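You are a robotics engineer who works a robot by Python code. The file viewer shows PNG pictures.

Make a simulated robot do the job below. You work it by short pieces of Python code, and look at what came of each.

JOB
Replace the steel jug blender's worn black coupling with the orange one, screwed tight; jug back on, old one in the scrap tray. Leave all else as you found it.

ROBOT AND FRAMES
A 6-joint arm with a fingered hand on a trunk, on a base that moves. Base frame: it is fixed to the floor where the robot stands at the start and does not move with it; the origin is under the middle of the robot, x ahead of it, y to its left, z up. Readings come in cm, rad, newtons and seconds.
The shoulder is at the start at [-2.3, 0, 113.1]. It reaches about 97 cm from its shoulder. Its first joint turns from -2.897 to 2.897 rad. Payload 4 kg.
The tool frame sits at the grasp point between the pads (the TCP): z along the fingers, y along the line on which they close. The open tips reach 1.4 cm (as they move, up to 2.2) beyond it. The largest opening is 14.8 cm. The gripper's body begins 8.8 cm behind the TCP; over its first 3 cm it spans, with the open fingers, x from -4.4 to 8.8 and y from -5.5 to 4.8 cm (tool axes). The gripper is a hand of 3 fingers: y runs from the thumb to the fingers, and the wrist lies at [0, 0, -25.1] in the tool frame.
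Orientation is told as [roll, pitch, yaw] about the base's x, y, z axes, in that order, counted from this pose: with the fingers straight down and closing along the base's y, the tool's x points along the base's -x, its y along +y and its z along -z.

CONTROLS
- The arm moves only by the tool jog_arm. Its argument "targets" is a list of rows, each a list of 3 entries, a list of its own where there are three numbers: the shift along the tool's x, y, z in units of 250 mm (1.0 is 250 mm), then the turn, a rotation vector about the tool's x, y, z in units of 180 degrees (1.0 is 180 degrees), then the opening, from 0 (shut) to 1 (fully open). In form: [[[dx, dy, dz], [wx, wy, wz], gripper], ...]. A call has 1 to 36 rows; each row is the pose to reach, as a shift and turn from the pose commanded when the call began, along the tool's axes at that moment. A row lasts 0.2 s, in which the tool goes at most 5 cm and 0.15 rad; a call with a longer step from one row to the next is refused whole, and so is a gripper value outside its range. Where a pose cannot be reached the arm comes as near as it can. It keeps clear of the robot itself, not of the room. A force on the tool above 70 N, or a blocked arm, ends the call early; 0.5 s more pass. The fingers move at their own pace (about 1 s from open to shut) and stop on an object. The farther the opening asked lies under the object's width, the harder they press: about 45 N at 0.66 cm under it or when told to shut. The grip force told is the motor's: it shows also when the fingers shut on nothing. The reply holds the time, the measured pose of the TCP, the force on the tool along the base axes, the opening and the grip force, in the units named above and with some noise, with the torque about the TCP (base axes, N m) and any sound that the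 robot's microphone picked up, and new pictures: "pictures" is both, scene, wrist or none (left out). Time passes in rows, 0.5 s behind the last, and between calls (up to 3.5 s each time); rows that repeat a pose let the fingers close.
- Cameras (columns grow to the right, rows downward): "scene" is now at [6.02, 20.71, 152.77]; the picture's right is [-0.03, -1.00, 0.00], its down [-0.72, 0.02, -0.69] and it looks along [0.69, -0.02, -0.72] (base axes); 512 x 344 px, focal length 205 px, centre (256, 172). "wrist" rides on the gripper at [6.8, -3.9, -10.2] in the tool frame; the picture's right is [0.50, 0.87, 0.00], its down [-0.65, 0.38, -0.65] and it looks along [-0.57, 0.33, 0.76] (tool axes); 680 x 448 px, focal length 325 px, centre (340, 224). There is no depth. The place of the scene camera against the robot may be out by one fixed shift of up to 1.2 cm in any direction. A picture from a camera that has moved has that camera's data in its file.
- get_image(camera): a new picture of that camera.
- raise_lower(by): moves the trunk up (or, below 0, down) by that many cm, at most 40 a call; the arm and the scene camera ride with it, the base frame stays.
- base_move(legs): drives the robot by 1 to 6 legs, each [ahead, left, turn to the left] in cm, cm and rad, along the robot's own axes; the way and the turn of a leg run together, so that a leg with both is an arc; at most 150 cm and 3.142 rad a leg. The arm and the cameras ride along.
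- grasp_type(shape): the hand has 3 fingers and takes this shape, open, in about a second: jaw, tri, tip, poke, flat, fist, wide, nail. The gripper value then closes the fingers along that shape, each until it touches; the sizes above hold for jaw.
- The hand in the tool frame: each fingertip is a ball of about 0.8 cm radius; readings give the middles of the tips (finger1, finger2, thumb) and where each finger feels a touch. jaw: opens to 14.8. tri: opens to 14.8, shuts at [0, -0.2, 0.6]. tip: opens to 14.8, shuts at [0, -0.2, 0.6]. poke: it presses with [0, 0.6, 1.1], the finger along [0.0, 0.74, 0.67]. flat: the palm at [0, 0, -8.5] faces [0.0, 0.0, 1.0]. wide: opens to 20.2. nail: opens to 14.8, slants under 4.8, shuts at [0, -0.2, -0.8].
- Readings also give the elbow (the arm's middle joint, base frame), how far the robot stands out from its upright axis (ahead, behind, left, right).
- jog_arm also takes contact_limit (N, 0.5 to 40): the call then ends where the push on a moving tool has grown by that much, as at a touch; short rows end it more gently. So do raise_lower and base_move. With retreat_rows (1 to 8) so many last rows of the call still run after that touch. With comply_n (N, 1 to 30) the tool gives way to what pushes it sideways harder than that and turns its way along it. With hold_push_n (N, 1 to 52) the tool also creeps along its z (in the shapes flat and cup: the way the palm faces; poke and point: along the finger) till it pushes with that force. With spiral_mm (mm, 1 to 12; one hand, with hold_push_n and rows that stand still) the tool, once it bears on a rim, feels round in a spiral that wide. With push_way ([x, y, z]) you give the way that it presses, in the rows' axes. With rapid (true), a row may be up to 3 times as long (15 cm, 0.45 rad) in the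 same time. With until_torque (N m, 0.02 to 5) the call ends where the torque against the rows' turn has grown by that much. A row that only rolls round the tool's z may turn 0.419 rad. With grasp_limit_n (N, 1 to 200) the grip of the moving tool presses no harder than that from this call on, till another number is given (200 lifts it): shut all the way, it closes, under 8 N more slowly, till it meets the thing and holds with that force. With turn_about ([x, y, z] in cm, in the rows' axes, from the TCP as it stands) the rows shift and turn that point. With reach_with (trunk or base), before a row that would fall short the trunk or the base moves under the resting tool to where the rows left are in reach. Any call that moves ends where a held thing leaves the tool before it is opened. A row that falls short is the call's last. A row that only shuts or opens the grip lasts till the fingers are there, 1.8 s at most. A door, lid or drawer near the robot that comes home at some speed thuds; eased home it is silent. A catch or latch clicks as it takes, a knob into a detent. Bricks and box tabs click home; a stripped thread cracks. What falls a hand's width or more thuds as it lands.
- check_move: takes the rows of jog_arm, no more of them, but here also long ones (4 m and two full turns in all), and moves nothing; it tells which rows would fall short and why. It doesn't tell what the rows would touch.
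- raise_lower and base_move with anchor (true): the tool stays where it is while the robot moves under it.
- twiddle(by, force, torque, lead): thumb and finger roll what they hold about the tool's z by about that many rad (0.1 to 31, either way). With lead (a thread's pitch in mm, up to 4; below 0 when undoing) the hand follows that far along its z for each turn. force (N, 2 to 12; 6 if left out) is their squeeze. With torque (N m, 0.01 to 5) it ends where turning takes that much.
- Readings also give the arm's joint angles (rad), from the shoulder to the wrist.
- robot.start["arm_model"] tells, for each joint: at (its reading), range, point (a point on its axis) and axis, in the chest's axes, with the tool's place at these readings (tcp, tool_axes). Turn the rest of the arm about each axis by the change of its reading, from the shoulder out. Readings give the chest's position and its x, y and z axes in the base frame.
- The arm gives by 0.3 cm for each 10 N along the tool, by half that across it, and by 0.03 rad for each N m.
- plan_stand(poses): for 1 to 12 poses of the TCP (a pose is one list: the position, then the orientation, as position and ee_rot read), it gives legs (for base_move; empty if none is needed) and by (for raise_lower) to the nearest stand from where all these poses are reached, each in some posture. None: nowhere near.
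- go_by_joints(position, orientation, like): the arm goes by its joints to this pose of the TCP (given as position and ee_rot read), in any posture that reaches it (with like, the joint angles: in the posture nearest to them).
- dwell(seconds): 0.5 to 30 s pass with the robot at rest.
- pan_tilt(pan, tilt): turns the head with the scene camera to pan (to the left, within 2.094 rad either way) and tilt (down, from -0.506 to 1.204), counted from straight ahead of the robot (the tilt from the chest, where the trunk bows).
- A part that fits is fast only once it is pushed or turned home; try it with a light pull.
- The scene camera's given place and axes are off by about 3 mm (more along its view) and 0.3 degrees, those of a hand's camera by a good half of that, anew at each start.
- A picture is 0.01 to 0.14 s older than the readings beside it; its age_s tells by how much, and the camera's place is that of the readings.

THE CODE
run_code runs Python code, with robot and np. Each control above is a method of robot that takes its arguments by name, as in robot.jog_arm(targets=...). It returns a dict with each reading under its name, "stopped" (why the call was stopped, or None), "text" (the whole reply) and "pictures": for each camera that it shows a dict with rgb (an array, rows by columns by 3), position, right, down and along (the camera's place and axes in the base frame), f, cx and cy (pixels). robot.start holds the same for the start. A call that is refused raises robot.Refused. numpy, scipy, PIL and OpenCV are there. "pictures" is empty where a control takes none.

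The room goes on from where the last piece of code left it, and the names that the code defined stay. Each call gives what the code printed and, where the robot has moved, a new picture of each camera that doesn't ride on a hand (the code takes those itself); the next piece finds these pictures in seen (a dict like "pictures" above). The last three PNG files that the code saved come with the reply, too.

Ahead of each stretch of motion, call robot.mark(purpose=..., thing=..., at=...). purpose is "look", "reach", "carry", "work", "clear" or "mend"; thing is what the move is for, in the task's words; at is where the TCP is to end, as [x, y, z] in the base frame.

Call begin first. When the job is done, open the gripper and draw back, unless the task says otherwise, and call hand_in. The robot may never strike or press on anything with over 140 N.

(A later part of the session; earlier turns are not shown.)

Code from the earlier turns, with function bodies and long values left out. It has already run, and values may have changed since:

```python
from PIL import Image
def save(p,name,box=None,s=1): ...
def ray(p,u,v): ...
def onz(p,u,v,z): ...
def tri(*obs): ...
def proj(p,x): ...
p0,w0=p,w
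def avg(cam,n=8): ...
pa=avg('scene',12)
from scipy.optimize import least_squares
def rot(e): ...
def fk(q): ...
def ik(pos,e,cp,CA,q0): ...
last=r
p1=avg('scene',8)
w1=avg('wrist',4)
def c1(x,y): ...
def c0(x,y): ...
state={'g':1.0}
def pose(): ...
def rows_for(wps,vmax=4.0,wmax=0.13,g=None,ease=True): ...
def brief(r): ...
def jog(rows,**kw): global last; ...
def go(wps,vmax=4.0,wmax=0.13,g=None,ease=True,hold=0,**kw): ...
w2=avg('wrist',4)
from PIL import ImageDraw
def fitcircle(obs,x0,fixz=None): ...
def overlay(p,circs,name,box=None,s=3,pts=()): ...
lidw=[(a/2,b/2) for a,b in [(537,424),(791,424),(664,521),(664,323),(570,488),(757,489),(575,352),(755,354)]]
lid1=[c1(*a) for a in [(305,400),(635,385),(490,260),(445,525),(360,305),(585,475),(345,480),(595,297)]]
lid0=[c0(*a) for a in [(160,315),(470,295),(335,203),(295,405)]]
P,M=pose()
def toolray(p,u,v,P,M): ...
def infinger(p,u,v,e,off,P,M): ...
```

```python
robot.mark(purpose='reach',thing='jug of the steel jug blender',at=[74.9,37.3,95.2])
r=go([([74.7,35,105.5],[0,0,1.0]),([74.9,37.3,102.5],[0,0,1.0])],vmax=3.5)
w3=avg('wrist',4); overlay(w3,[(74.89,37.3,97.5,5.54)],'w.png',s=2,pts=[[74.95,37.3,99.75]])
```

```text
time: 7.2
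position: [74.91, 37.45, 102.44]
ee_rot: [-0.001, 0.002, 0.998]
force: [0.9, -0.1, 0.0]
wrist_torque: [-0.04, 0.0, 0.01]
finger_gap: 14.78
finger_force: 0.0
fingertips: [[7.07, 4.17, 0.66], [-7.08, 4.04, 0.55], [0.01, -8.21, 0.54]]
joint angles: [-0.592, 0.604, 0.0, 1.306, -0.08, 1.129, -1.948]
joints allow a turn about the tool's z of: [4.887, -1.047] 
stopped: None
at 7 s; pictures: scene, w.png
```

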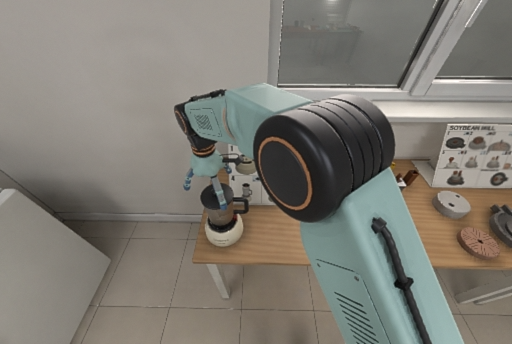

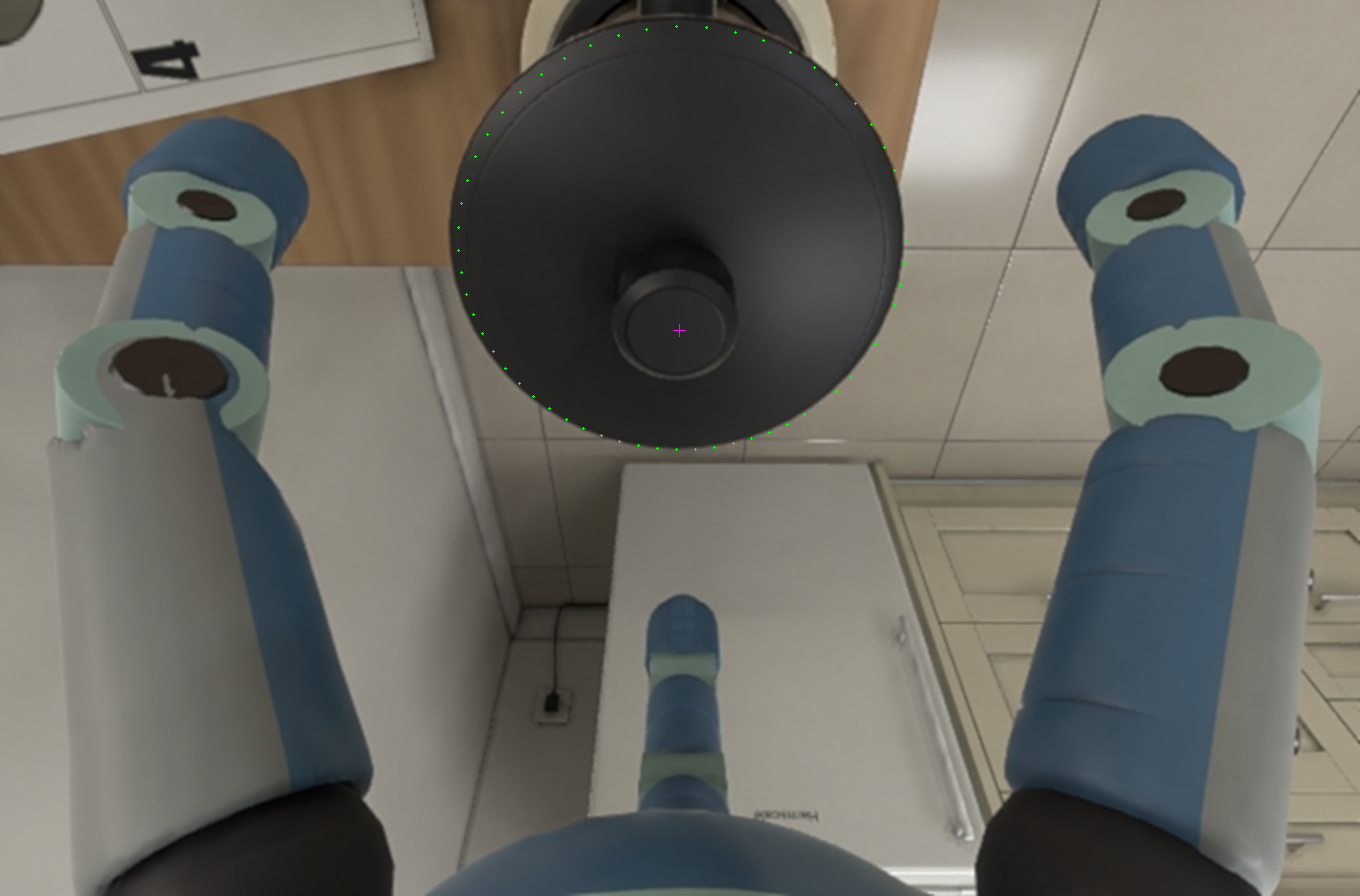

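```python
ps=[robot.get_image(camera='wrist')['pictures']['wrist'] for _ in range(4)]
for q in ps: print(q['position'],np.round(q['along'],4).tolist())
lid3=[(a/2,b/2) for a,b in [(449,232),(903,232),(677,449),(677,16),(520,389),(835,388),(521,72),(836,74)]]
print(fitcircle([(w2,lidw),(w3,lid3)],[74.3,37.3,98,5]))
print(tri((w2,663/2,467/2),(w3,675/2,329/2)))
print(w3['position'],pose()[0]+pose()[1]@[6.8,-3.9,-10.2])
```

```text
[ 74.59  29.69 112.7 ] [0.0312, 0.6519, -0.7576]
[ 74.59  29.69 112.7 ] [0.0312, 0.6519, -0.7576]
[ 74.59  29.69 112.7 ] [0.0312, 0.6519, -0.7576]
[ 74.59  29.69 112.7 ] [0.0312, 0.6519, -0.7576]
(array([74.97, 37.  , 97.86,  5.48]), np.float64(0.8397272686618209))
(array([75.  , 37.49, 99.39]), [0.08, 0.08])
[ 74.59  29.69 112.7 ] [ 74.5   29.64 112.66]
at 7 s; pictures: none, as the robot has not moved
```

```python
r=go([([74.98,37.35,95.3],[0,0,1.0])],vmax=2.2)
rows=[[[0,0,0],[0,0,0],0.55]]*3
r=jog(rows,grasp_limit_n=35)
w4=avg('wrist',3); save(w4,'w.png',s=1.6)
p4=avg('scene',6); save(p4,'a.png',(170,130,280,260),8)
```

```text
time: 8.8
position: [75.01, 37.31, 95.18]
ee_rot: [0.005, -0.007, 1.0]
force: [0.1, -0.6, -0.7]
wrist_torque: [-0.01, -0.03, -0.01]
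finger_gap: 14.78
finger_force: 0.0
fingertips: [[7.07, 4.17, 0.66], [-7.08, 4.04, 0.55], [0.01, -8.21, 0.54]]
joint angles: [-0.579, 0.684, 0.0, 1.379, -0.077, 0.97, -1.95]
joints allow a turn about the tool's z of: [4.887, -1.047] 
stopped: None
time: 10.8
position: [74.98, 37.31, 95.13]
ee_rot: [0.011, -0.006, 1.0]
force: [-1.0, -0.6, 0.4]
mean force: [-0.27, -0.51, -0.06]
wrist_torque: [0.08, 0.21, 0.04]
finger_gap: 9.21
finger_force: 34.8
fingertips: [[4.72, 3.01, 0.63], [-4.3, 2.66, 0.63], [-0.07, -5.73, 0.47]]
touch: [[4.42, 2.65, 0.51], [-3.99, 2.38, 0.53], [0.03, -5.24, 0.54]]
joint angles: [-0.578, 0.686, 0.0, 1.377, -0.07, 0.974, -1.957]
joints allow a turn about the tool's z of: [4.887, -1.047]
heard: pop 
stopped: None
at 11 s; pictures: scene, w.png, a.png
```

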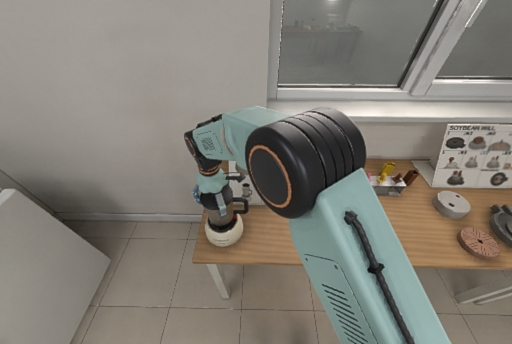

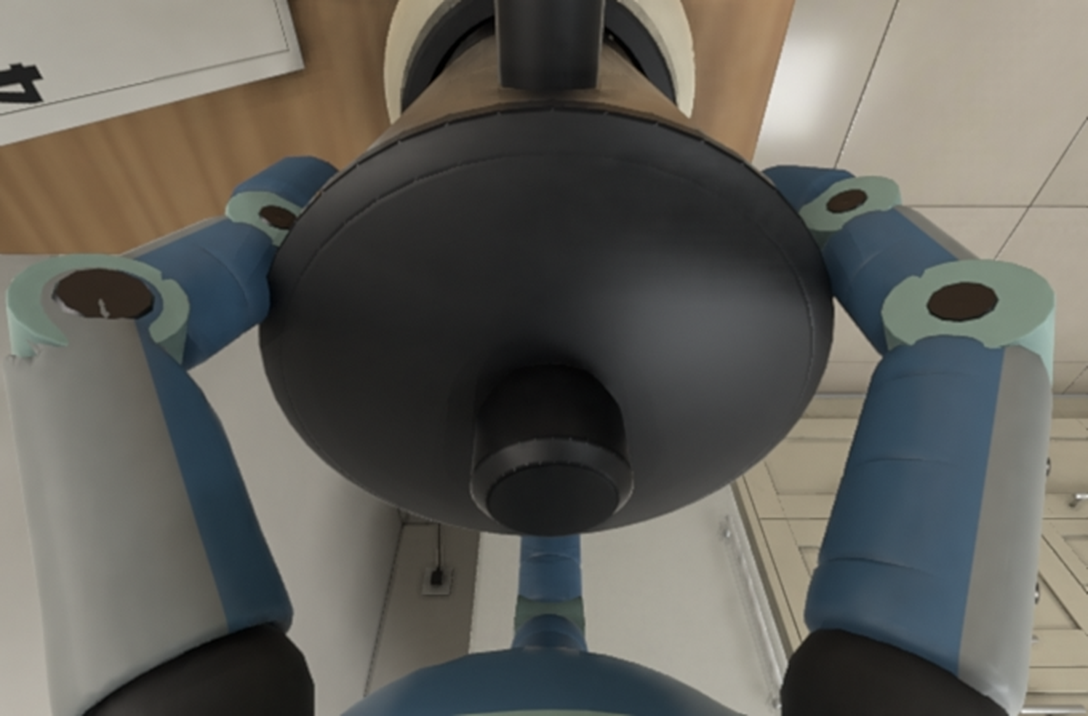

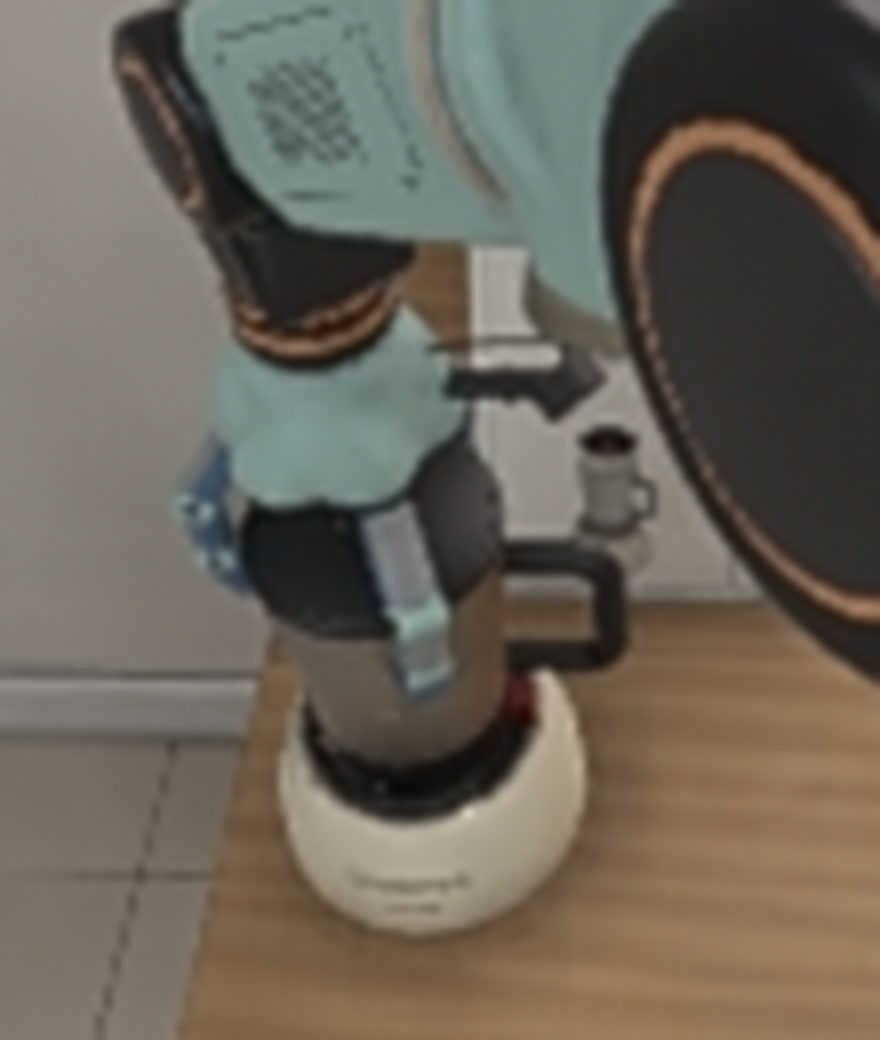

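```python
overlay(w4,[(74.97,37.0,97.86,5.48),(74.98,37.3,97.5,5.54)],'w.png',s=2,pts=[[75,37.49,99.39],[74.98,37.3,99.7]])
A=Image.fromarray(p1['rgb']).crop((190,170,260,255)).resize((700,850),Image.LANCZOS)
B=Image.fromarray(p4['rgb']).crop((190,170,260,255)).resize((700,850),Image.LANCZOS)
C=Image.new('RGB',(1400,850));C.paste(A,(0,0));C.paste(B,(700,0));C.save('a.png')
print(p1['position'],p4['position'],w4['position'])
```

```text
[ 32.8   25.68 152.77] [ 32.77  25.67 152.77] [ 74.54  29.56 105.44]
at 11 s; pictures: w.png, a.png
```

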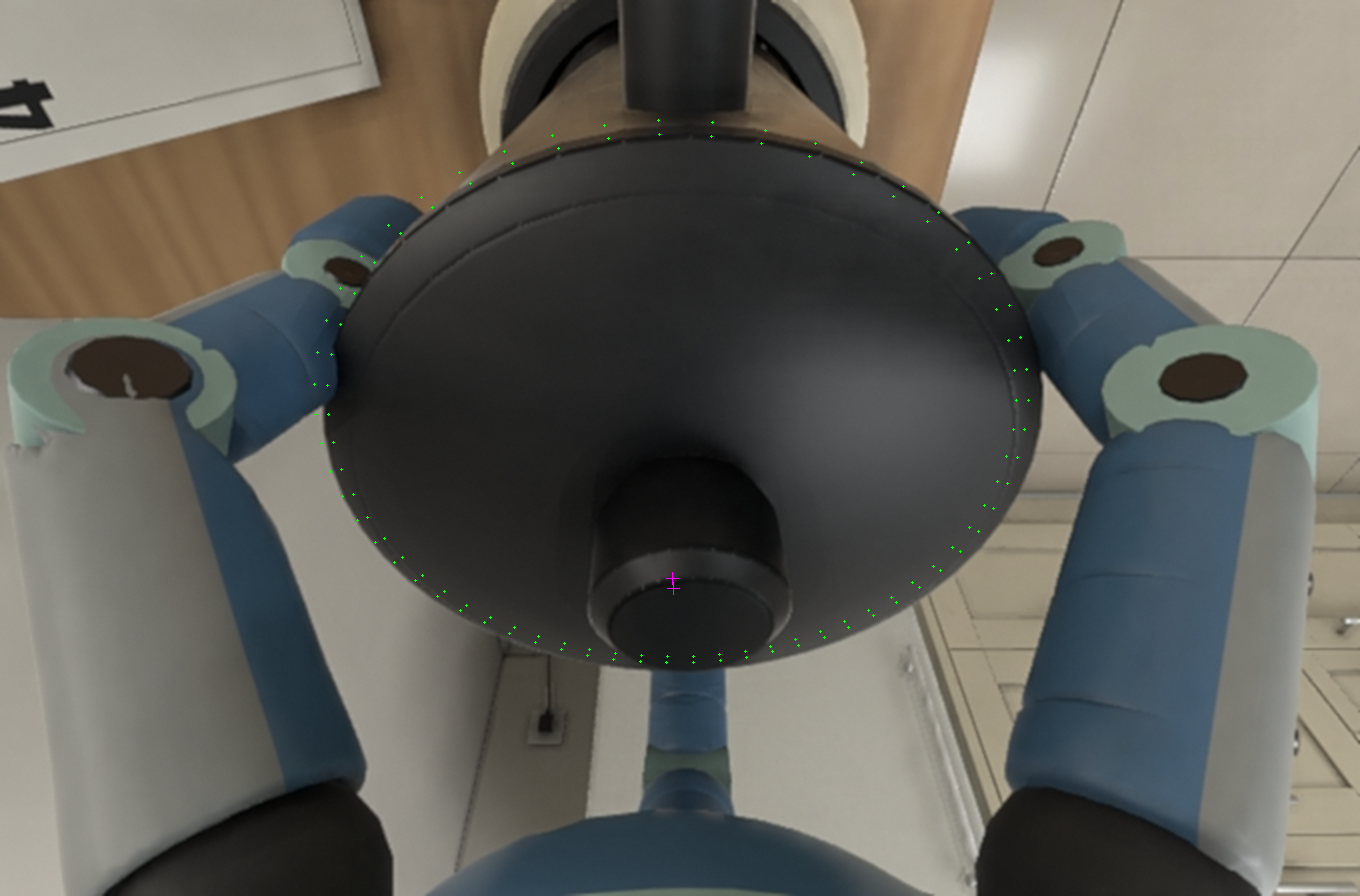

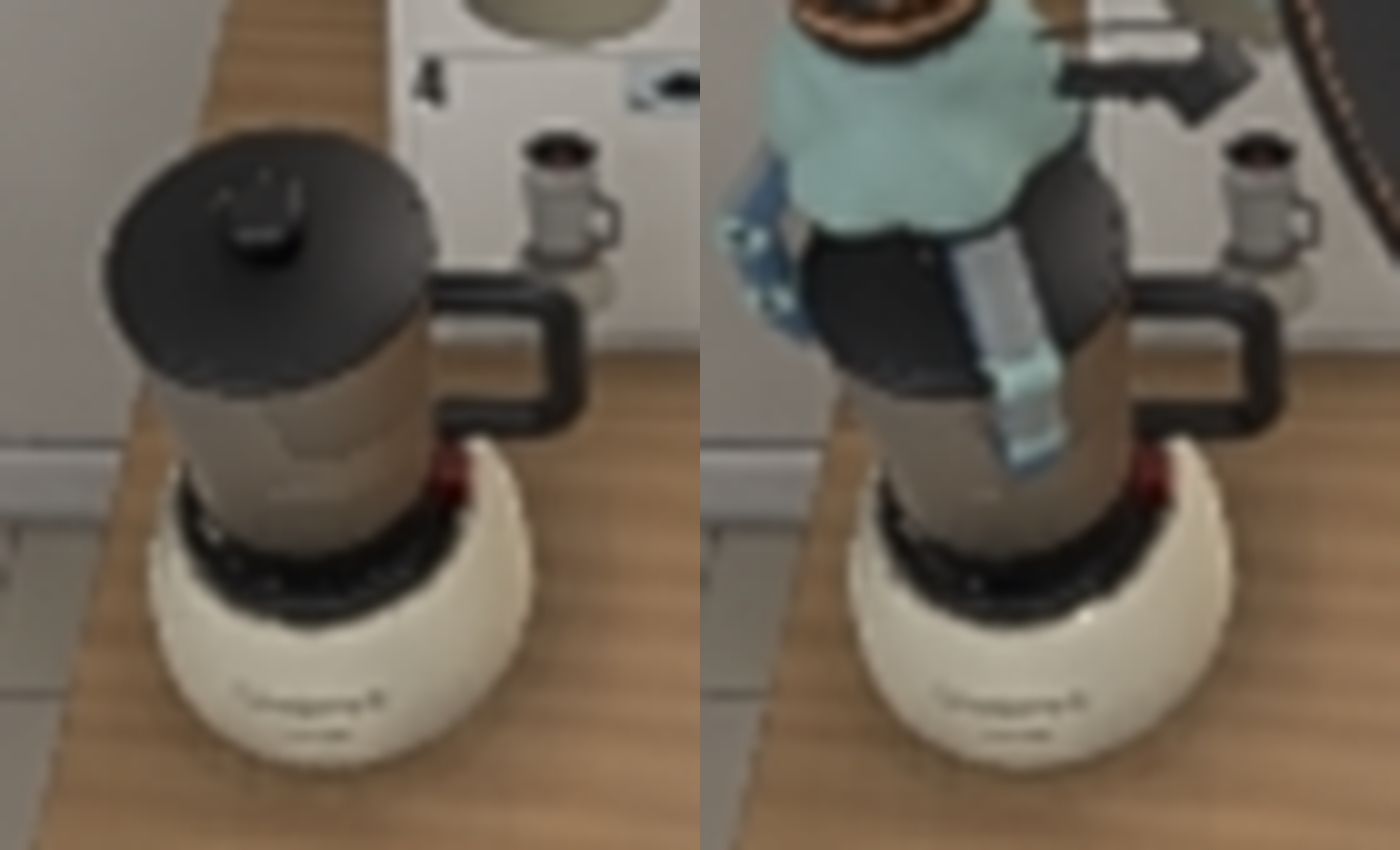

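```python
C=Image.new('RGB',(1500,560))
def crop(p,cx,cy,h,S=500):
    return Image.fromarray(p['rgb']).crop((cx-h,cy-h,cx+h,cy+h)).point(lambda v:min(255,v*2.2)).resize((S,S),Image.BICUBIC)
C.paste(crop(w2,332,230,25),(0,0));C.paste(crop(w3,338,160,50),(500,0));C.paste(crop(w4,345,290,62),(1000,0));C.save('a.png')
```

```text
at 11 s; pictures: a.png
```

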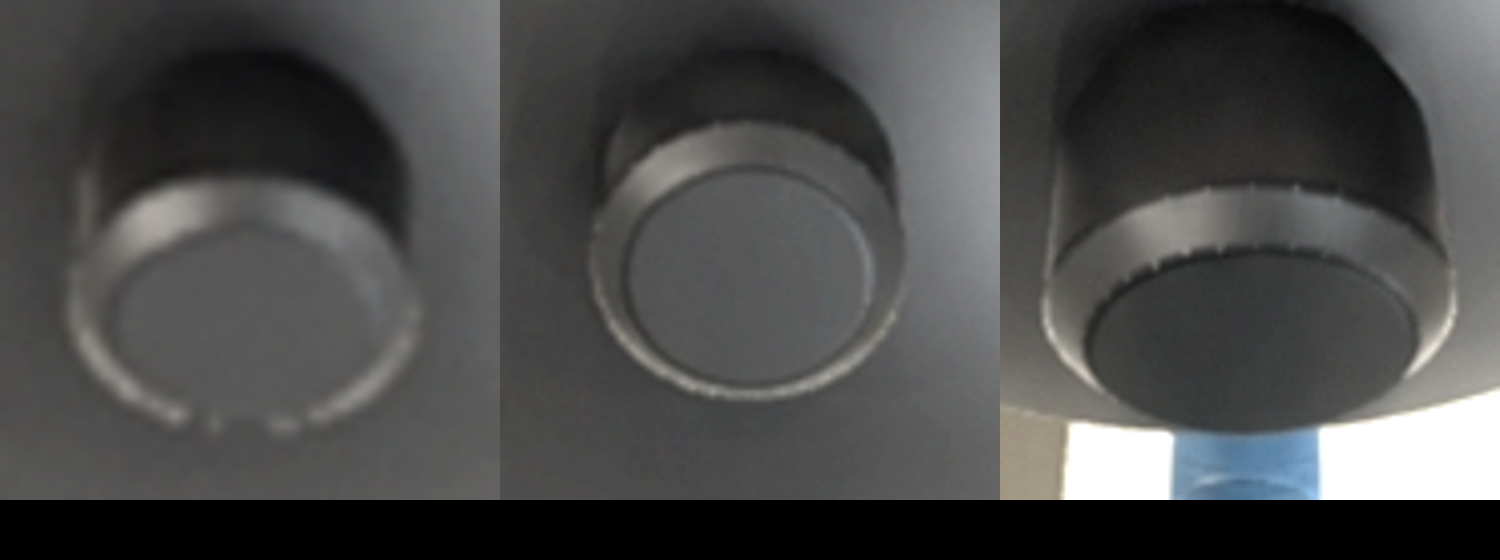

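```python
def cc(cx,cy,h,x0,pts): return [(cx-h+(a-x0)*2*h/500,cy-h+b*2*h/500) for a,b in pts]
k2=cc(332,230,25,0,[(113,328),(383,325),(248,226),(248,428)])
k3=cc(338,160,50,500,[(626,275),(872,275),(749,167),(749,385)])
k4=cc(345,290,62,1000,[(1088,345),(1418,345),(1253,250),(1253,433)])
print(fitcircle([(w2,k2),(w3,k3)],[75,37.3,99.7,1.1]))
print(fitcircle([(w4,k4),(w3,k3)],[75,37.3,99.7,1.1]))
print(fitcircle([(w4,k4),(w2,k2)],[75,37.3,99.7,1.1]))
for z in (99.5,100,100.5):
    print(z,[fitcircle([(w,k)],[75,37.3,99.7,1.1],z)[0] for w,k in ((w2,k2),(w3,k3),(w4,k4))])
```

```text
(array([ 74.98,  36.9 , 100.54,   1.07]), np.float64(1.1158676244201706))
(array([ 74.8 ,  36.8 , 100.72,   1.04]), np.float64(3.0395963210030685))
(array([ 74.73,  36.77, 100.74,   1.03]), np.float64(0.9126366652008764))
99.5 [array([74.92, 37.91, 99.5 ,  1.16]), array([75.06, 37.51, 99.5 ,  1.15]), array([74.76, 38.67, 99.5 ,  1.3 ])]
100 [array([ 74.88,  37.44, 100.  ,   1.13]), array([ 75.04,  37.21, 100.  ,   1.11]), array([ 74.74,  37.91, 100.  ,   1.19])]
100.5 [array([ 74.84,  36.97, 100.5 ,   1.1 ]), array([ 75.03,  36.91, 100.5 ,   1.06]), array([ 74.72,  37.14, 100.5 ,   1.08])]
at 11 s; pictures: none, as the robot has not moved
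```

```python
G0=(np.array(last['position']),np.array(last['ee_rot']))
robot.mark(purpose='carry',thing='jug',at=[75.0,37.3,100.5])
rows=[[[0,0,-d/25],[0,0,0],0.55] for d in (0.3,0.7,1.2,1.7,2.2,2.7,3.2,3.7,4.2,4.7,5.1,5.3)]
r=jog(rows,contact_limit=14)
w5=avg('wrist',3); save(w5,'w.png',s=1.6)
p5=avg('scene',6); save(p5,'a.png',(170,130,280,260),8)
```

```text
time: 13.6
position: [74.97, 37.5, 100.59]
ee_rot: [0.002, -0.007, 1.007]
force: [0.5, 0.1, -4.7]
wrist_torque: [0.09, -0.02, 0.01]
finger_gap: 9.21
finger_force: 34.7
fingertips: [[4.79, 2.86, 0.63], [-4.18, 2.52, 0.64], [0.04, -5.86, 0.47]]
touch: [[4.52, 2.59, 0.48], [-3.84, 2.33, 0.52], [0.13, -5.28, 0.46]]
joint angles: [-0.588, 0.62, 0.0, 1.333, -0.073, 1.08, -1.958]
joints allow a turn about the tool's z of: [4.887, -1.047] 
stopped: None
at 14 s; pictures: scene, w.png, a.png
```

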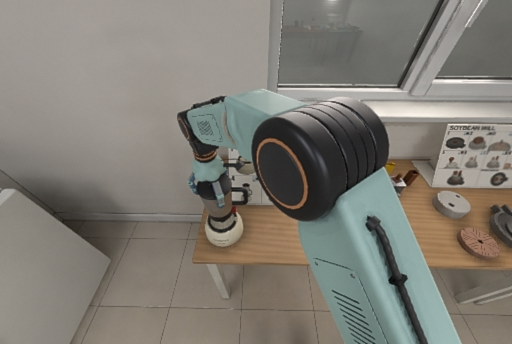

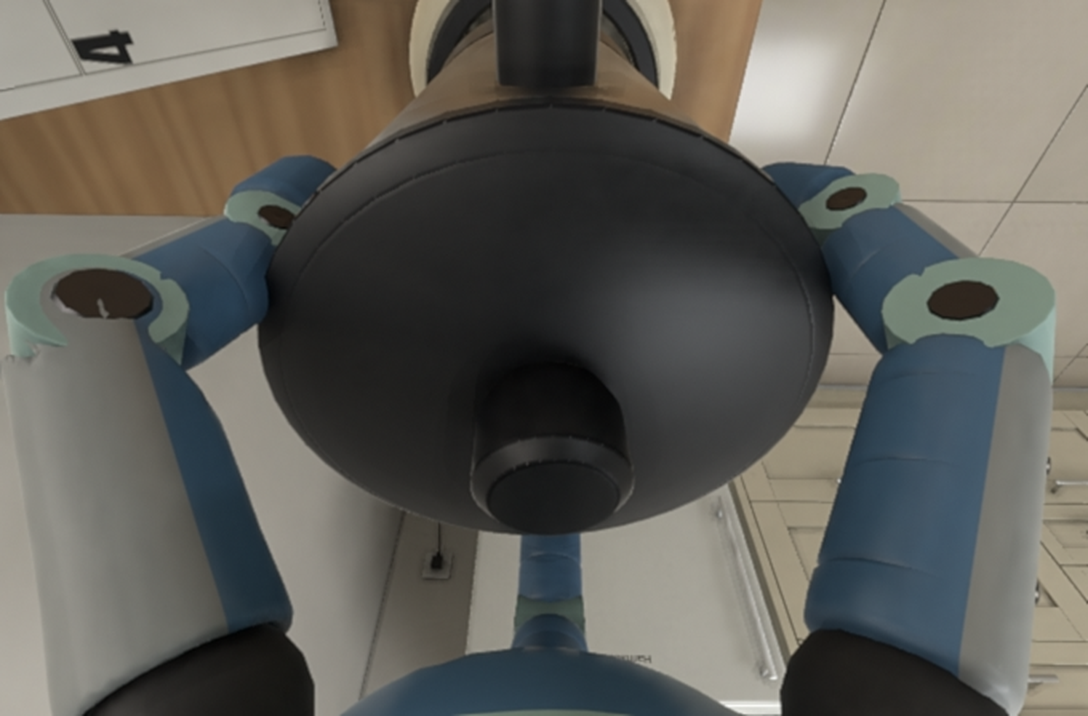

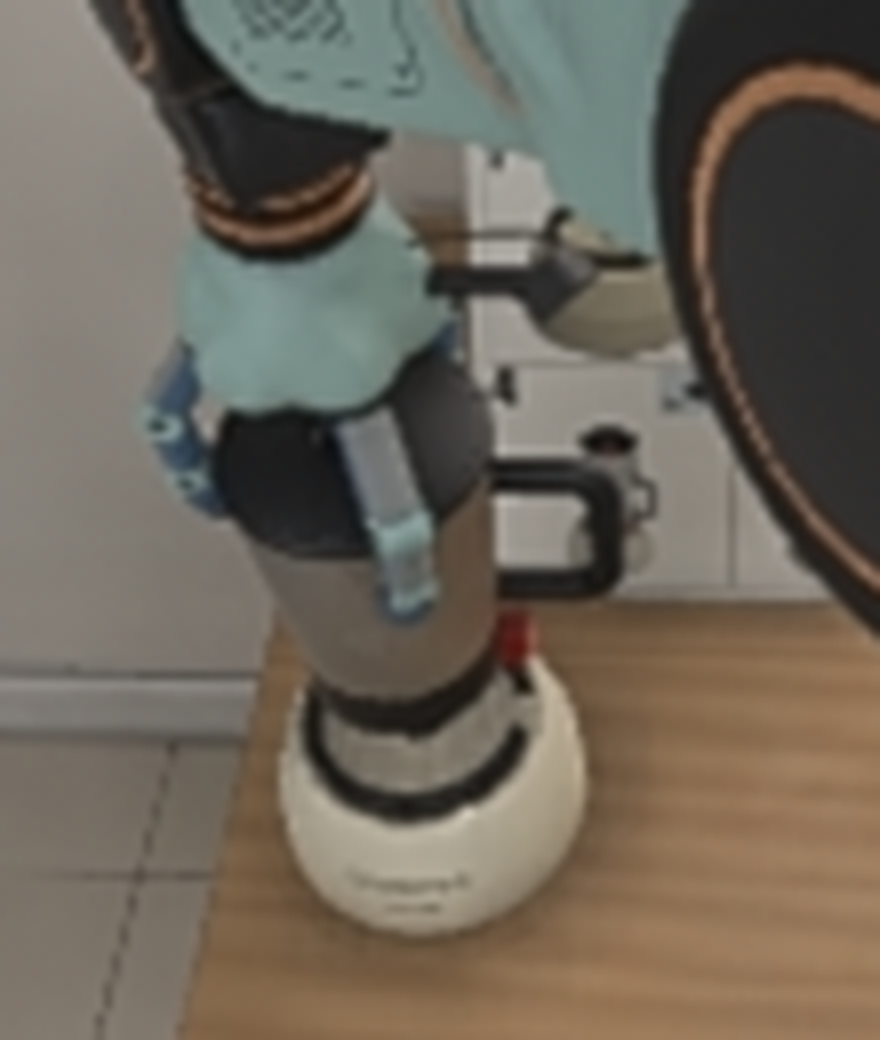

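```python
L0=(np.array(last['position']),np.array(last['ee_rot']))
robot.mark(purpose='carry',thing='jug',at=[73,12,87.3])
e=list(L0[1])
r=go([([74.6,28,100.8],e),([73.6,18,98],e),([73.1,13,93],e),([73,12,90],e)],vmax=3.5)
rows=[[[0,0,d/25],[0,0,0],0.55] for d in np.arange(0.4,5.01,0.4)]
r=jog(rows,contact_limit=5)
w6=avg('wrist',3); save(w6,'w.png',s=1.6)
p6=avg('scene',6); save(p6,'a.png',(180,150,300,270),8)
```

```text
time: 16.3
position: [72.91, 11.86, 89.81]
ee_rot: [0.002, -0.007, 1.007]
force: [-0.4, -0.1, -5.5]
wrist_torque: [0.14, 0.0, 0.0]
finger_gap: 9.18
finger_force: 34.8
fingertips: [[4.79, 2.86, 0.63], [-4.18, 2.73, 0.59], [0.04, -5.86, 0.47]]
touch: [[4.49, 2.62, 0.49], [-3.95, 2.41, 0.46], [0.04, -5.29, 0.48]]
joint angles: [-0.14, 0.52, 0.0, 1.868, -0.019, 0.627, -2.426]
joints allow a turn about the tool's z of: [5.411, -0.524] 
stopped: None
time: 18.8
position: [72.86, 11.96, 86.75]
ee_rot: [0.002, -0.007, 1.007]
force: [0.4, 0.4, -4.3]
wrist_torque: [0.09, 0.02, -0.03]
finger_gap: 9.18
finger_force: 35.8
fingertips: [[4.69, 2.92, 0.54], [-4.23, 2.69, 0.62], [0.04, -5.86, 0.47]]
touch: [[4.39, 2.73, 0.48], [-3.88, 2.25, 0.47], [0.06, -5.4, 0.46]]
joint angles: [-0.141, 0.583, 0.0, 1.868, -0.023, 0.565, -2.419]
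joints allow a turn about the tool's z of: [5.411, -0.524]
stopped in row 10: the force on the tool changed by as much as was asked; the commanded pose now lies on the row's line, as far along as the tool got 
stopped: stopped in row 10: the force on the tool changed by as much as was asked; the commanded pose now lies on the row's line, as far along as the tool got
at 19 s; pictures: scene, w.png, a.png
```

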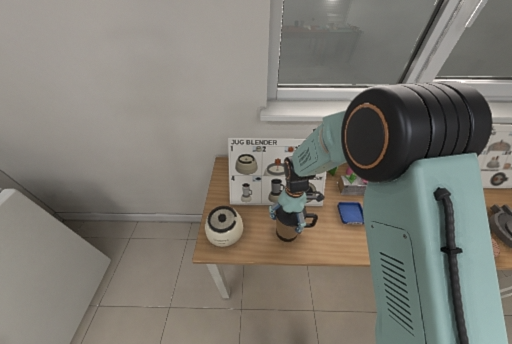

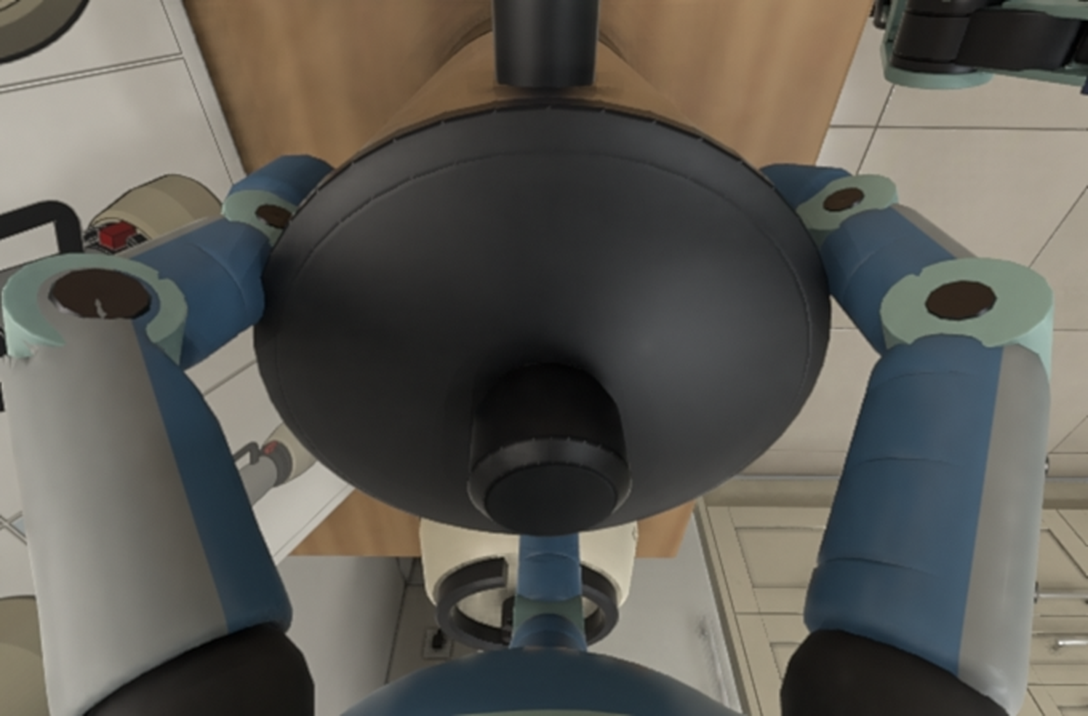

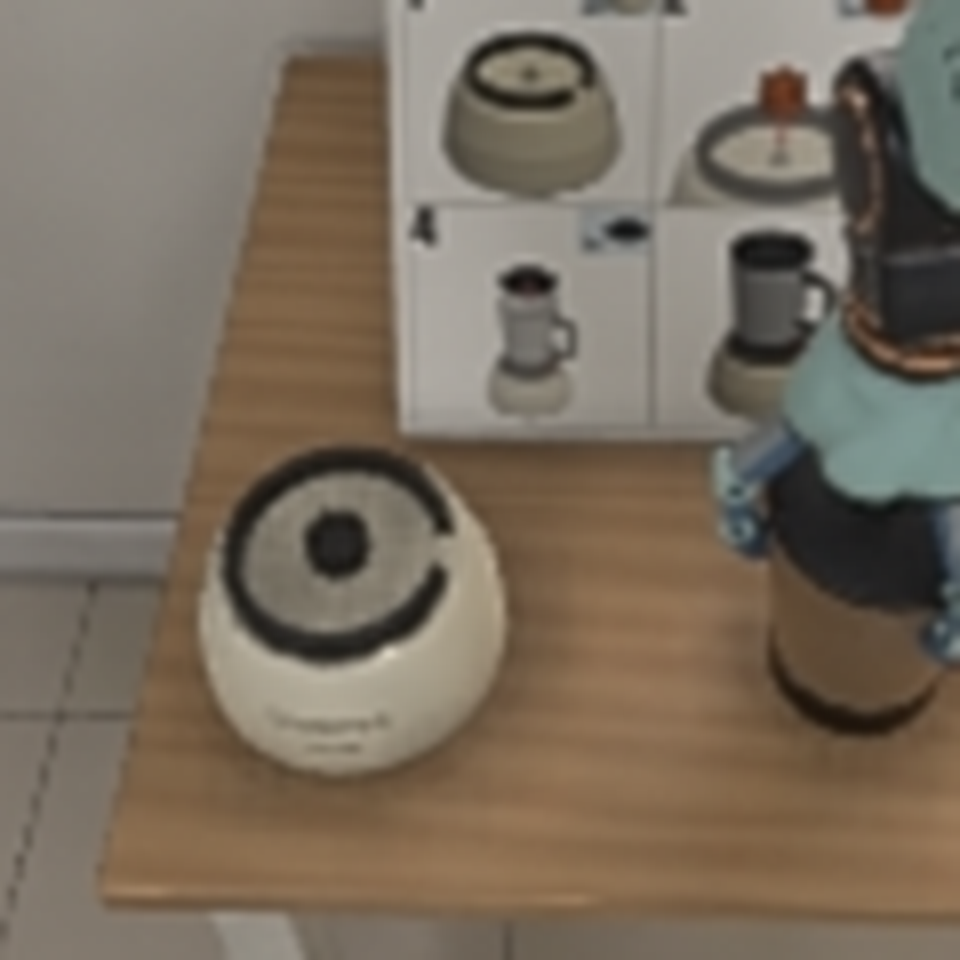

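```python
r=jog([[[0,0,0.13/25],[0,0,0],0.55]])
J0=(np.array(last['position']),np.array(last['ee_rot']))
robot.mark(purpose='clear',thing='jug',at=[72.9,12,96])
try:
    r=robot.grasp_type(shape='tip'); last=r; state['g']=1.0; brief(r)
except robot.Refused as ex:
    print('refused',ex)
w7=avg('wrist',3); save(w7,'w.png',s=1.6)
```

```text
time: 19.1
position: [72.81, 11.96, 86.73]
ee_rot: [0.001, -0.007, 1.007]
force: [1.9, 0.1, 0.2]
wrist_torque: [0.1, 0.05, 0.0]
finger_gap: 9.17
finger_force: 35.2
fingertips: [[4.69, 2.92, 0.54], [-4.23, 2.69, 0.62], [0.04, -5.86, 0.47]]
touch: [[4.4, 2.67, 0.43], [-3.85, 2.31, 0.59], [0.05, -5.39, 0.35]]
joint angles: [-0.143, 0.583, 0.0, 1.869, -0.023, 0.562, -2.417]
joints allow a turn about the tool's z of: [5.411, -0.524] 
stopped: None
time: 20.0
position: [73.02, 12.04, 86.61]
ee_rot: [0.001, -0.001, 1.007]
force: [0.5, -0.1, -0.4]
wrist_torque: [0.01, 0.02, 0.01]
finger_gap: 13.91
finger_force: 0.1
fingertips: [[6.76, 3.85, 0.66], [-6.82, 3.94, 0.69], [-0.03, -8.17, 0.54]]
joint angles: [-0.143, 0.588, 0.0, 1.868, -0.028, 0.562, -2.412] 
stopped: None
at 20 s; pictures: scene, w.png
```

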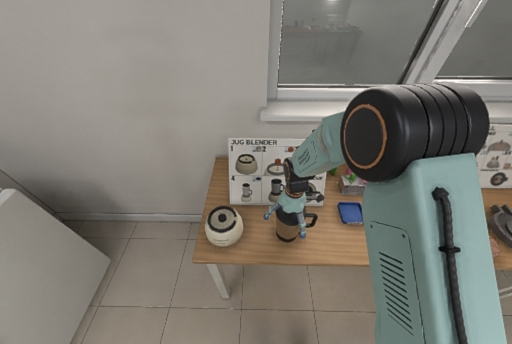

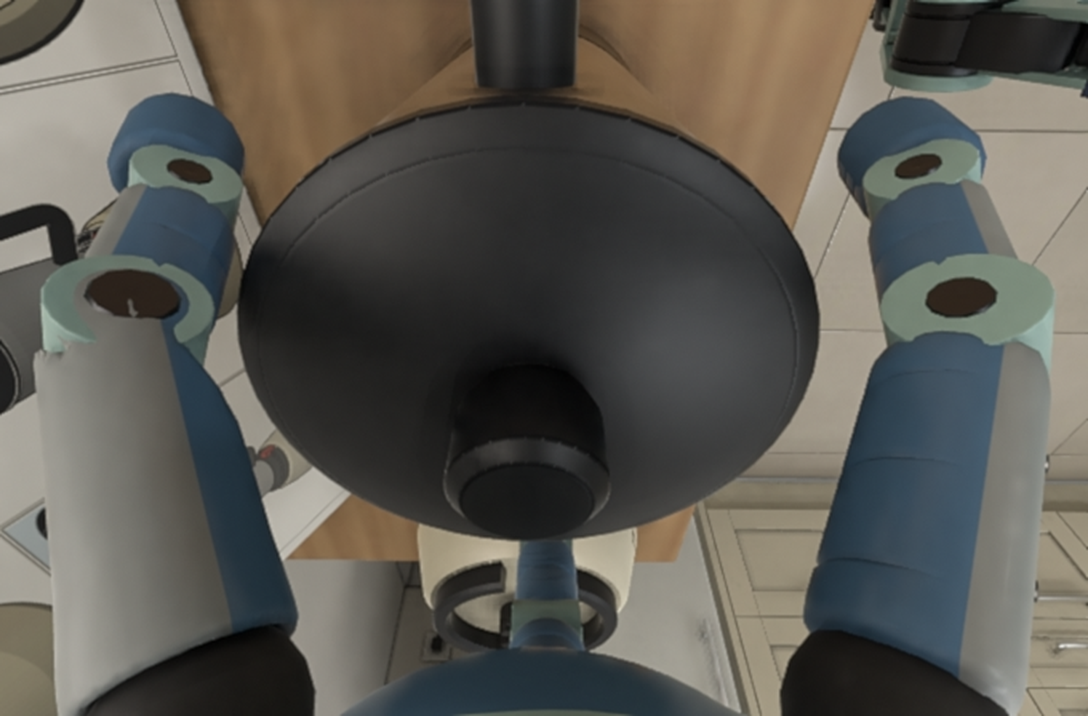

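```python
robot.mark(purpose='reach',thing='worn black coupling',at=[75,37,91.5])
def setg(rows,prof):
    n=len(rows); f=np.interp(np.arange(1,n+1)/n,[a for a,b in prof],[b for a,b in prof])
    for r_,g in zip(rows,f): r_[2]=float(g)
    return rows
rows=rows_for([([73,12,95],[0,0,1.007]),([73.4,17,97],[0,0,0.85]),([74.6,30,95.5],[0,0,0.3]),([75,37,91.5],[0,0,0])],vmax=3.8,wmax=0.13)
rows=setg(rows,[(0,1),(0.4,1),(1,0.42)])
r=jog(rows)
w8=avg('wrist',5); save(w8,'w.png',s=1.6); save(w8,'w1.png',(240,30,440,230),5)
```

```text
time: 23.2
position: [74.97, 36.9, 91.79]
ee_rot: [0.002, -0.002, -0.004]
force: [0.9, -0.7, -0.8]
wrist_torque: [0.01, 0.0, 0.02]
finger_gap: 6.6
finger_force: 14.7
fingertips: [[3.55, 2.03, 0.64], [-3.62, 2.0, 0.62], [0.02, -4.04, 0.65]]
joint angles: [-0.572, 0.724, 0.0, 1.414, -0.087, 0.894, -0.942]
joints allow a turn about the tool's z of: [3.84, -1.92] 
stopped: None
at 23 s; pictures: scene, w.png, w1.png
```

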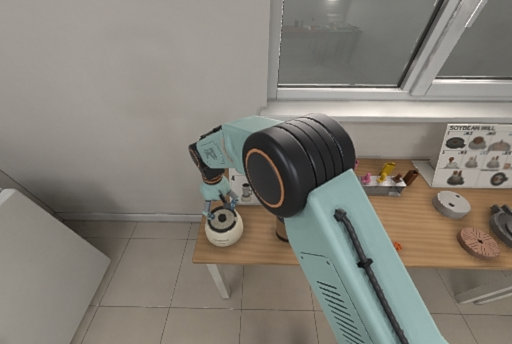

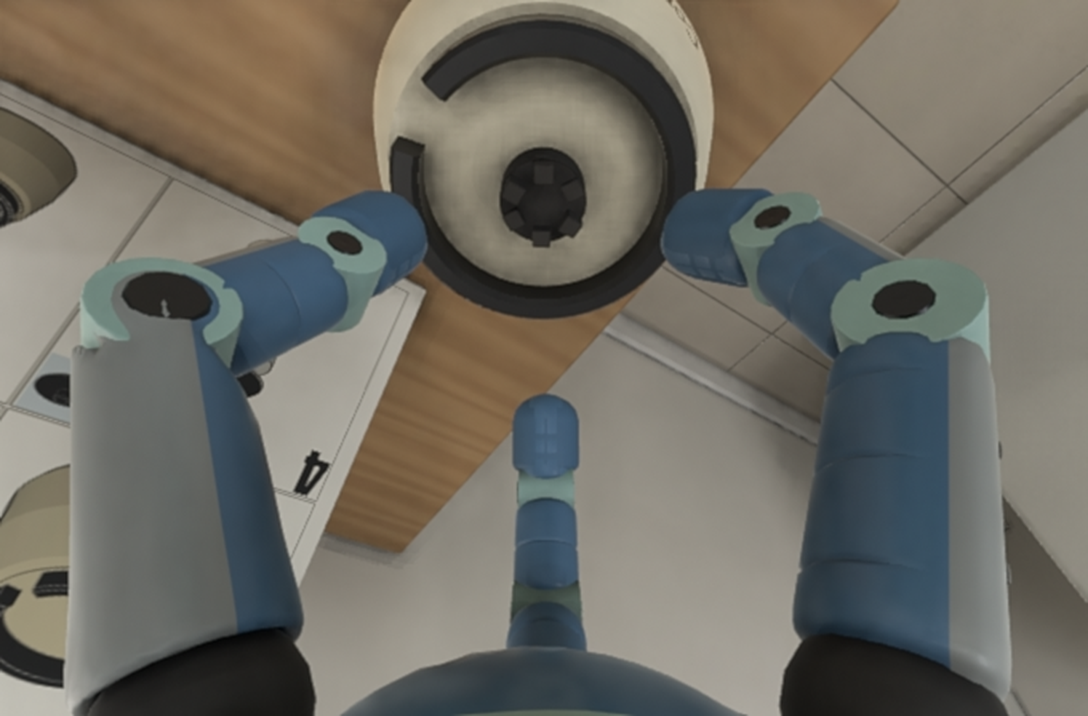

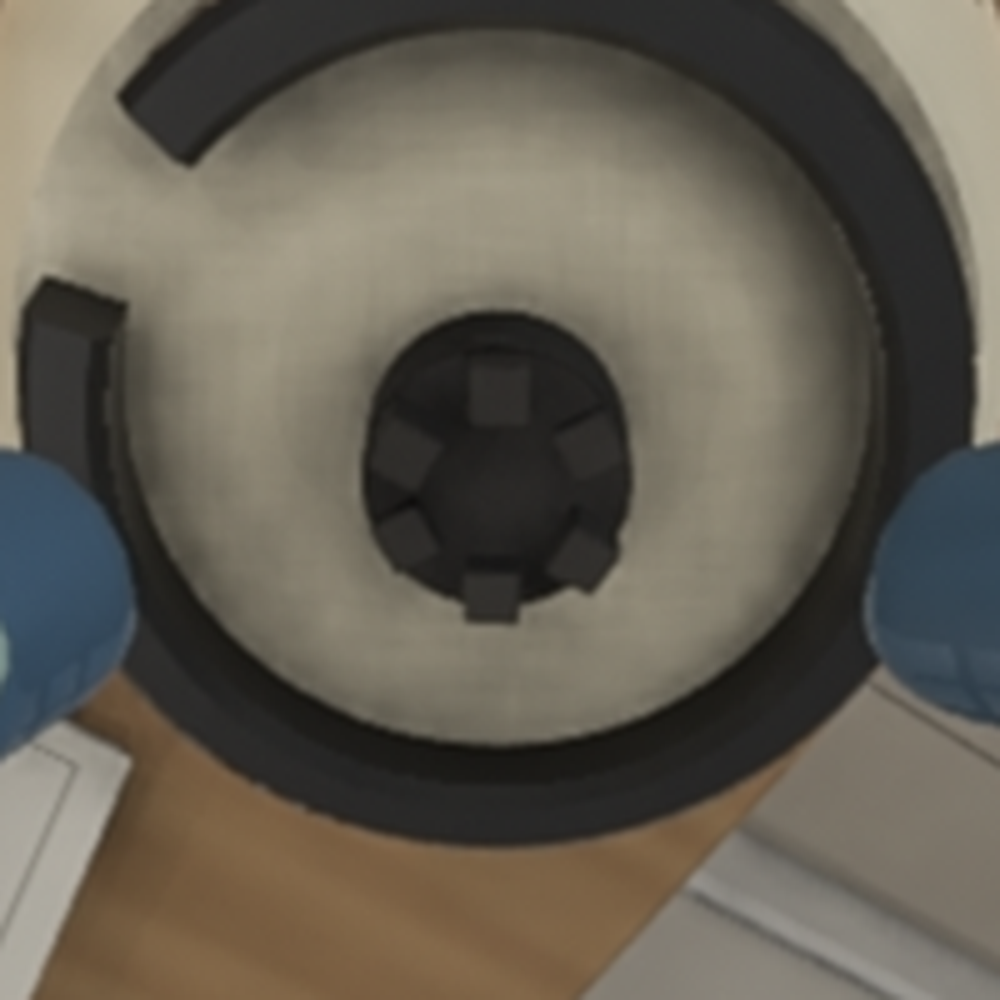

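```python
def c8(x,y): return (240+x/5,30+y/5)
def c6(x,y): return (180+x/8,150+y/8)
# inner bottom edge of ring (far side) and top edges
inb=[c8(*a) for a in [(500,745),(300,690),(700,680),(170,550),(830,550),(125,400),(870,400)]]
topo=[c8(*a) for a in [(500,847),(300,803),(700,805),(130,680),(875,665)]]
topi=[c8(*a) for a in [(500,28),(300,85),(700,80),(195,162),(825,215)]]
for z in (82.4,82.9,83.4): print('floor',z,fitcircle([(w8,inb)],[75,37,83,4.5],z))
for z in (83.6,84.1,84.6): print('top',z,fitcircle([(w8,topi)],[75,37,83,4.5],z),fitcircle([(w8,topo)],[75,37,83,4.5],z))
print('coupling',tri((w8,*c8(497,480)),(p6,*c6(337,541))))
print('notch corner',tri((w8,*c8(122,98)),(p6,*c6(447,568))))
ctop=[c8(*a) for a in [(363,480),(633,480),(497,345),(450,600),(545,598)]]
cbot=[c8(*a) for a in [(497,311),(420,340),(575,340),(380,385),(615,385)]]
for z in (84,84.5,85): print('ctop',z,fitcircle([(w8,ctop)],[75,37,83,1.5],z))
for z in (82.9,83.3,83.7): print('cbot',z,fitcircle([(w8,cbot)],[75,37,83,1.5],z))
for z in (85,85.5): print('teeth',onz(w8,*c8(498,397),z),onz(w8,*c8(492,598),z),onz(w8,*c8(585,558),z),onz(w8,*c8(405,452),z))
save(w7,'w.png',(250,310,410,420),7)
save(w0,'w1.png',(264,140,304,180),20)
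```

```text
floor 82.4 (array([75.14, 37.02, 82.4 ,  4.57]), np.float64(0.47625688679268624))
floor 82.9 (array([74.96, 36.92, 82.9 ,  4.45]), np.float64(0.476256886444428))
floor 83.4 (array([74.78, 36.82, 83.4 ,  4.34]), np.float64(0.4762568864429385))
top 83.6 (array([75.01, 36.92, 83.6 ,  4.46]), np.float64(0.5759199716698593)) (array([75.11, 37.01, 83.6 ,  5.53]), np.float64(0.31134806011529886))
top 84.1 (array([74.82, 36.81, 84.1 ,  4.34]), np.float64(0.5759199716804893)) (array([74.92, 36.9 , 84.1 ,  5.38]), np.float64(0.3113480596976531))
top 84.6 (array([74.63, 36.7 , 84.6 ,  4.22]), np.float64(0.5759199716700517)) (array([74.73, 36.79, 84.6 ,  5.23]), np.float64(0.3113480582416602))
coupling (array([76.14, 37.63, 81.31]), [0.06, 0.06])
notch corner (array([73.64, 31.86, 82.98]), [0.21, 0.21])
ctop 84 (array([75.11, 37.01, 84.  ,  1.58]), np.float64(0.2646629641959528))
ctop 84.5 (array([74.91, 36.89, 84.5 ,  1.54]), np.float64(0.2646629641702079))
ctop 85 (array([74.71, 36.78, 85.  ,  1.49]), np.float64(0.2646629647872138))
cbot 82.9 (array([75.11, 37.  , 82.9 ,  1.56]), np.float64(0.2521064275629047))
cbot 83.3 (array([74.96, 36.92, 83.3 ,  1.53]), np.float64(0.2521064275629352))
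cbot 83.7 (array([74.81, 36.84, 83.7 ,  1.5 ]), np.float64(0.2521064275629212))
teeth [73.88 36.31 85.  ] [75.95 37.41 85.  ] [74.99 38.08 85.  ] [74.9  35.73 85.  ]
teeth [73.7  36.21 85.5 ] [75.72 37.28 85.5 ] [74.79 37.93 85.5 ] [74.7  35.65 85.5 ]
at 23 s; pictures: w.png, w1.png
```

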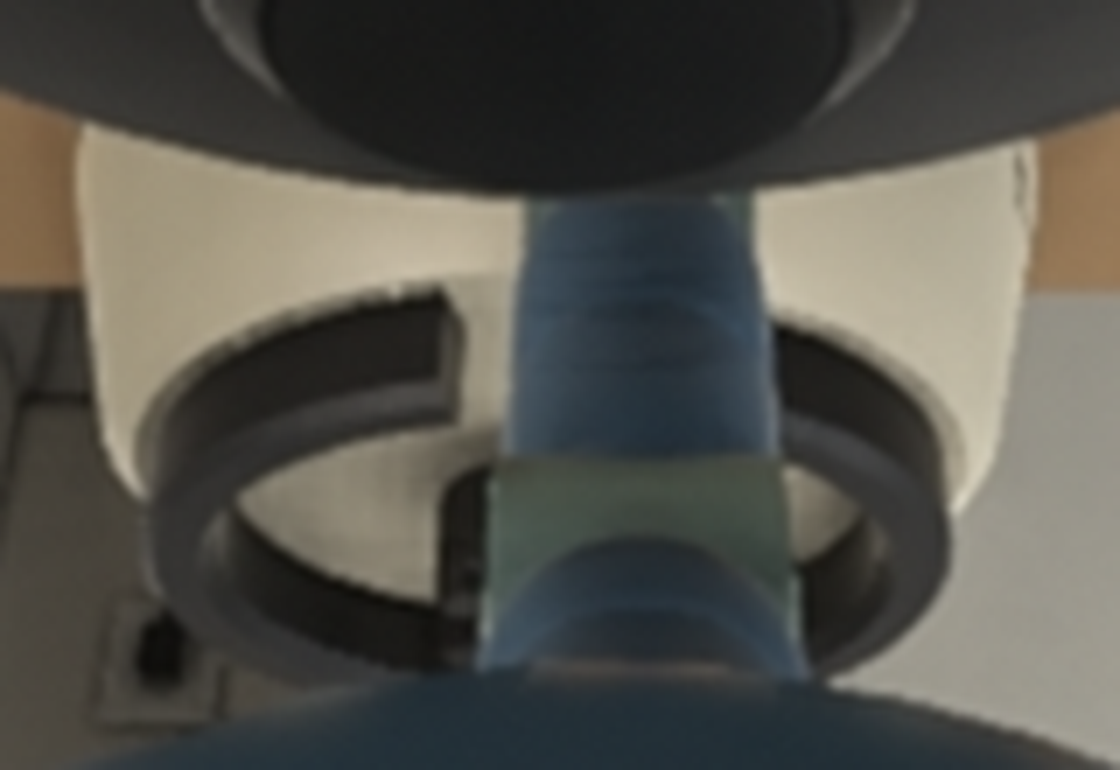

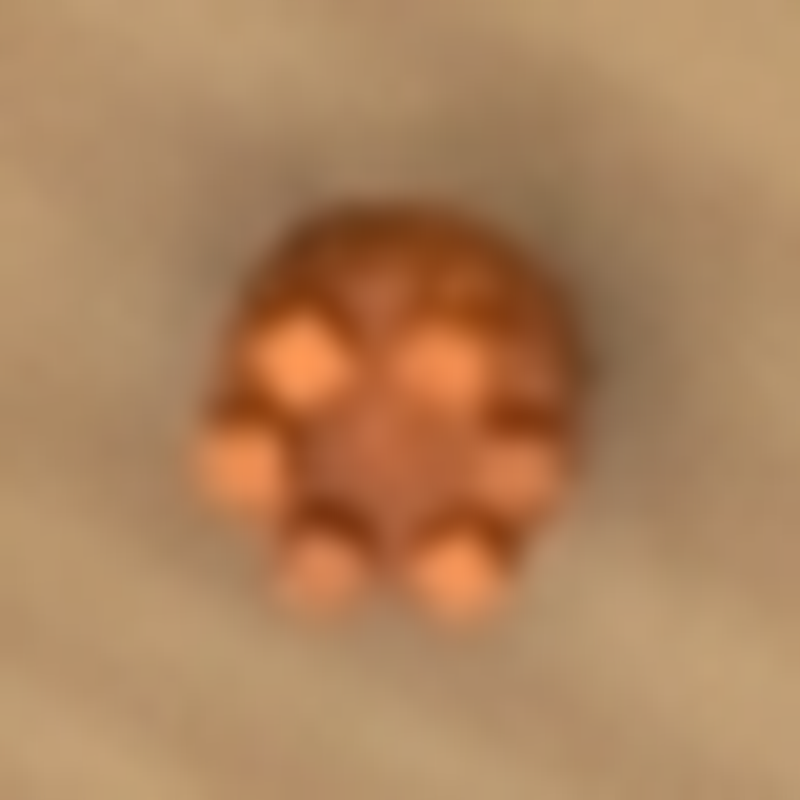

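```python
def c7(x,y): return (250+x/7,310+y/7)
print('notch top outer',tri((w8,*c8(32,320)),(w7,*c7(445,385))))
print('notch bot outer',tri((w8,*c8(48,278)),(w7,*c7(445,295))))
print('notch top inner',tri((w8,*c8(92,338)),(w7,*c7(460,420))))
o7=[c7(*a) for a in [(152,550),(952,550),(200,640),(900,632),(300,408),(840,408)]]
print(fitcircle([(w8,topo+[c8(22,400),c8(975,410)]),(w7,o7[:4])],[75,37,84,5.5]))
i7=[c7(*a) for a in [(300,560),(400,598),(830,565)]]
print(fitcircle([(w8,inb),(w7,i7)],[75,37,83,4.5]))
print('table z',tri((w0,250+297/3.2,130+446/3.2),(w1,588/1.5,265/1.5)),tri((w2,490/2,214/2),(w3,433/2,60/2),(w4,379/2,87/2)))
```

```text
notch top outer (array([75.99, 31.65, 83.58]), [0.17, 0.17])
notch bot outer (array([76.  , 31.57, 82.44]), [0.12, 0.12])
notch top inner (array([75.82, 32.3 , 83.71]), [0.14, 0.14])
(array([75.01, 36.98, 83.66,  5.53]), np.float64(0.9783308940293973))
(array([74.97, 36.95, 82.48,  4.61]), np.float64(1.3974031115354717))
table z (array([85.39, -6.03, 74.46]), [0.1, 0.1]) (array([87.4 , 35.67, 74.63]), [0.06, 0.07, 0.04])
at 23 s; pictures: none, as the robot has not moved
```

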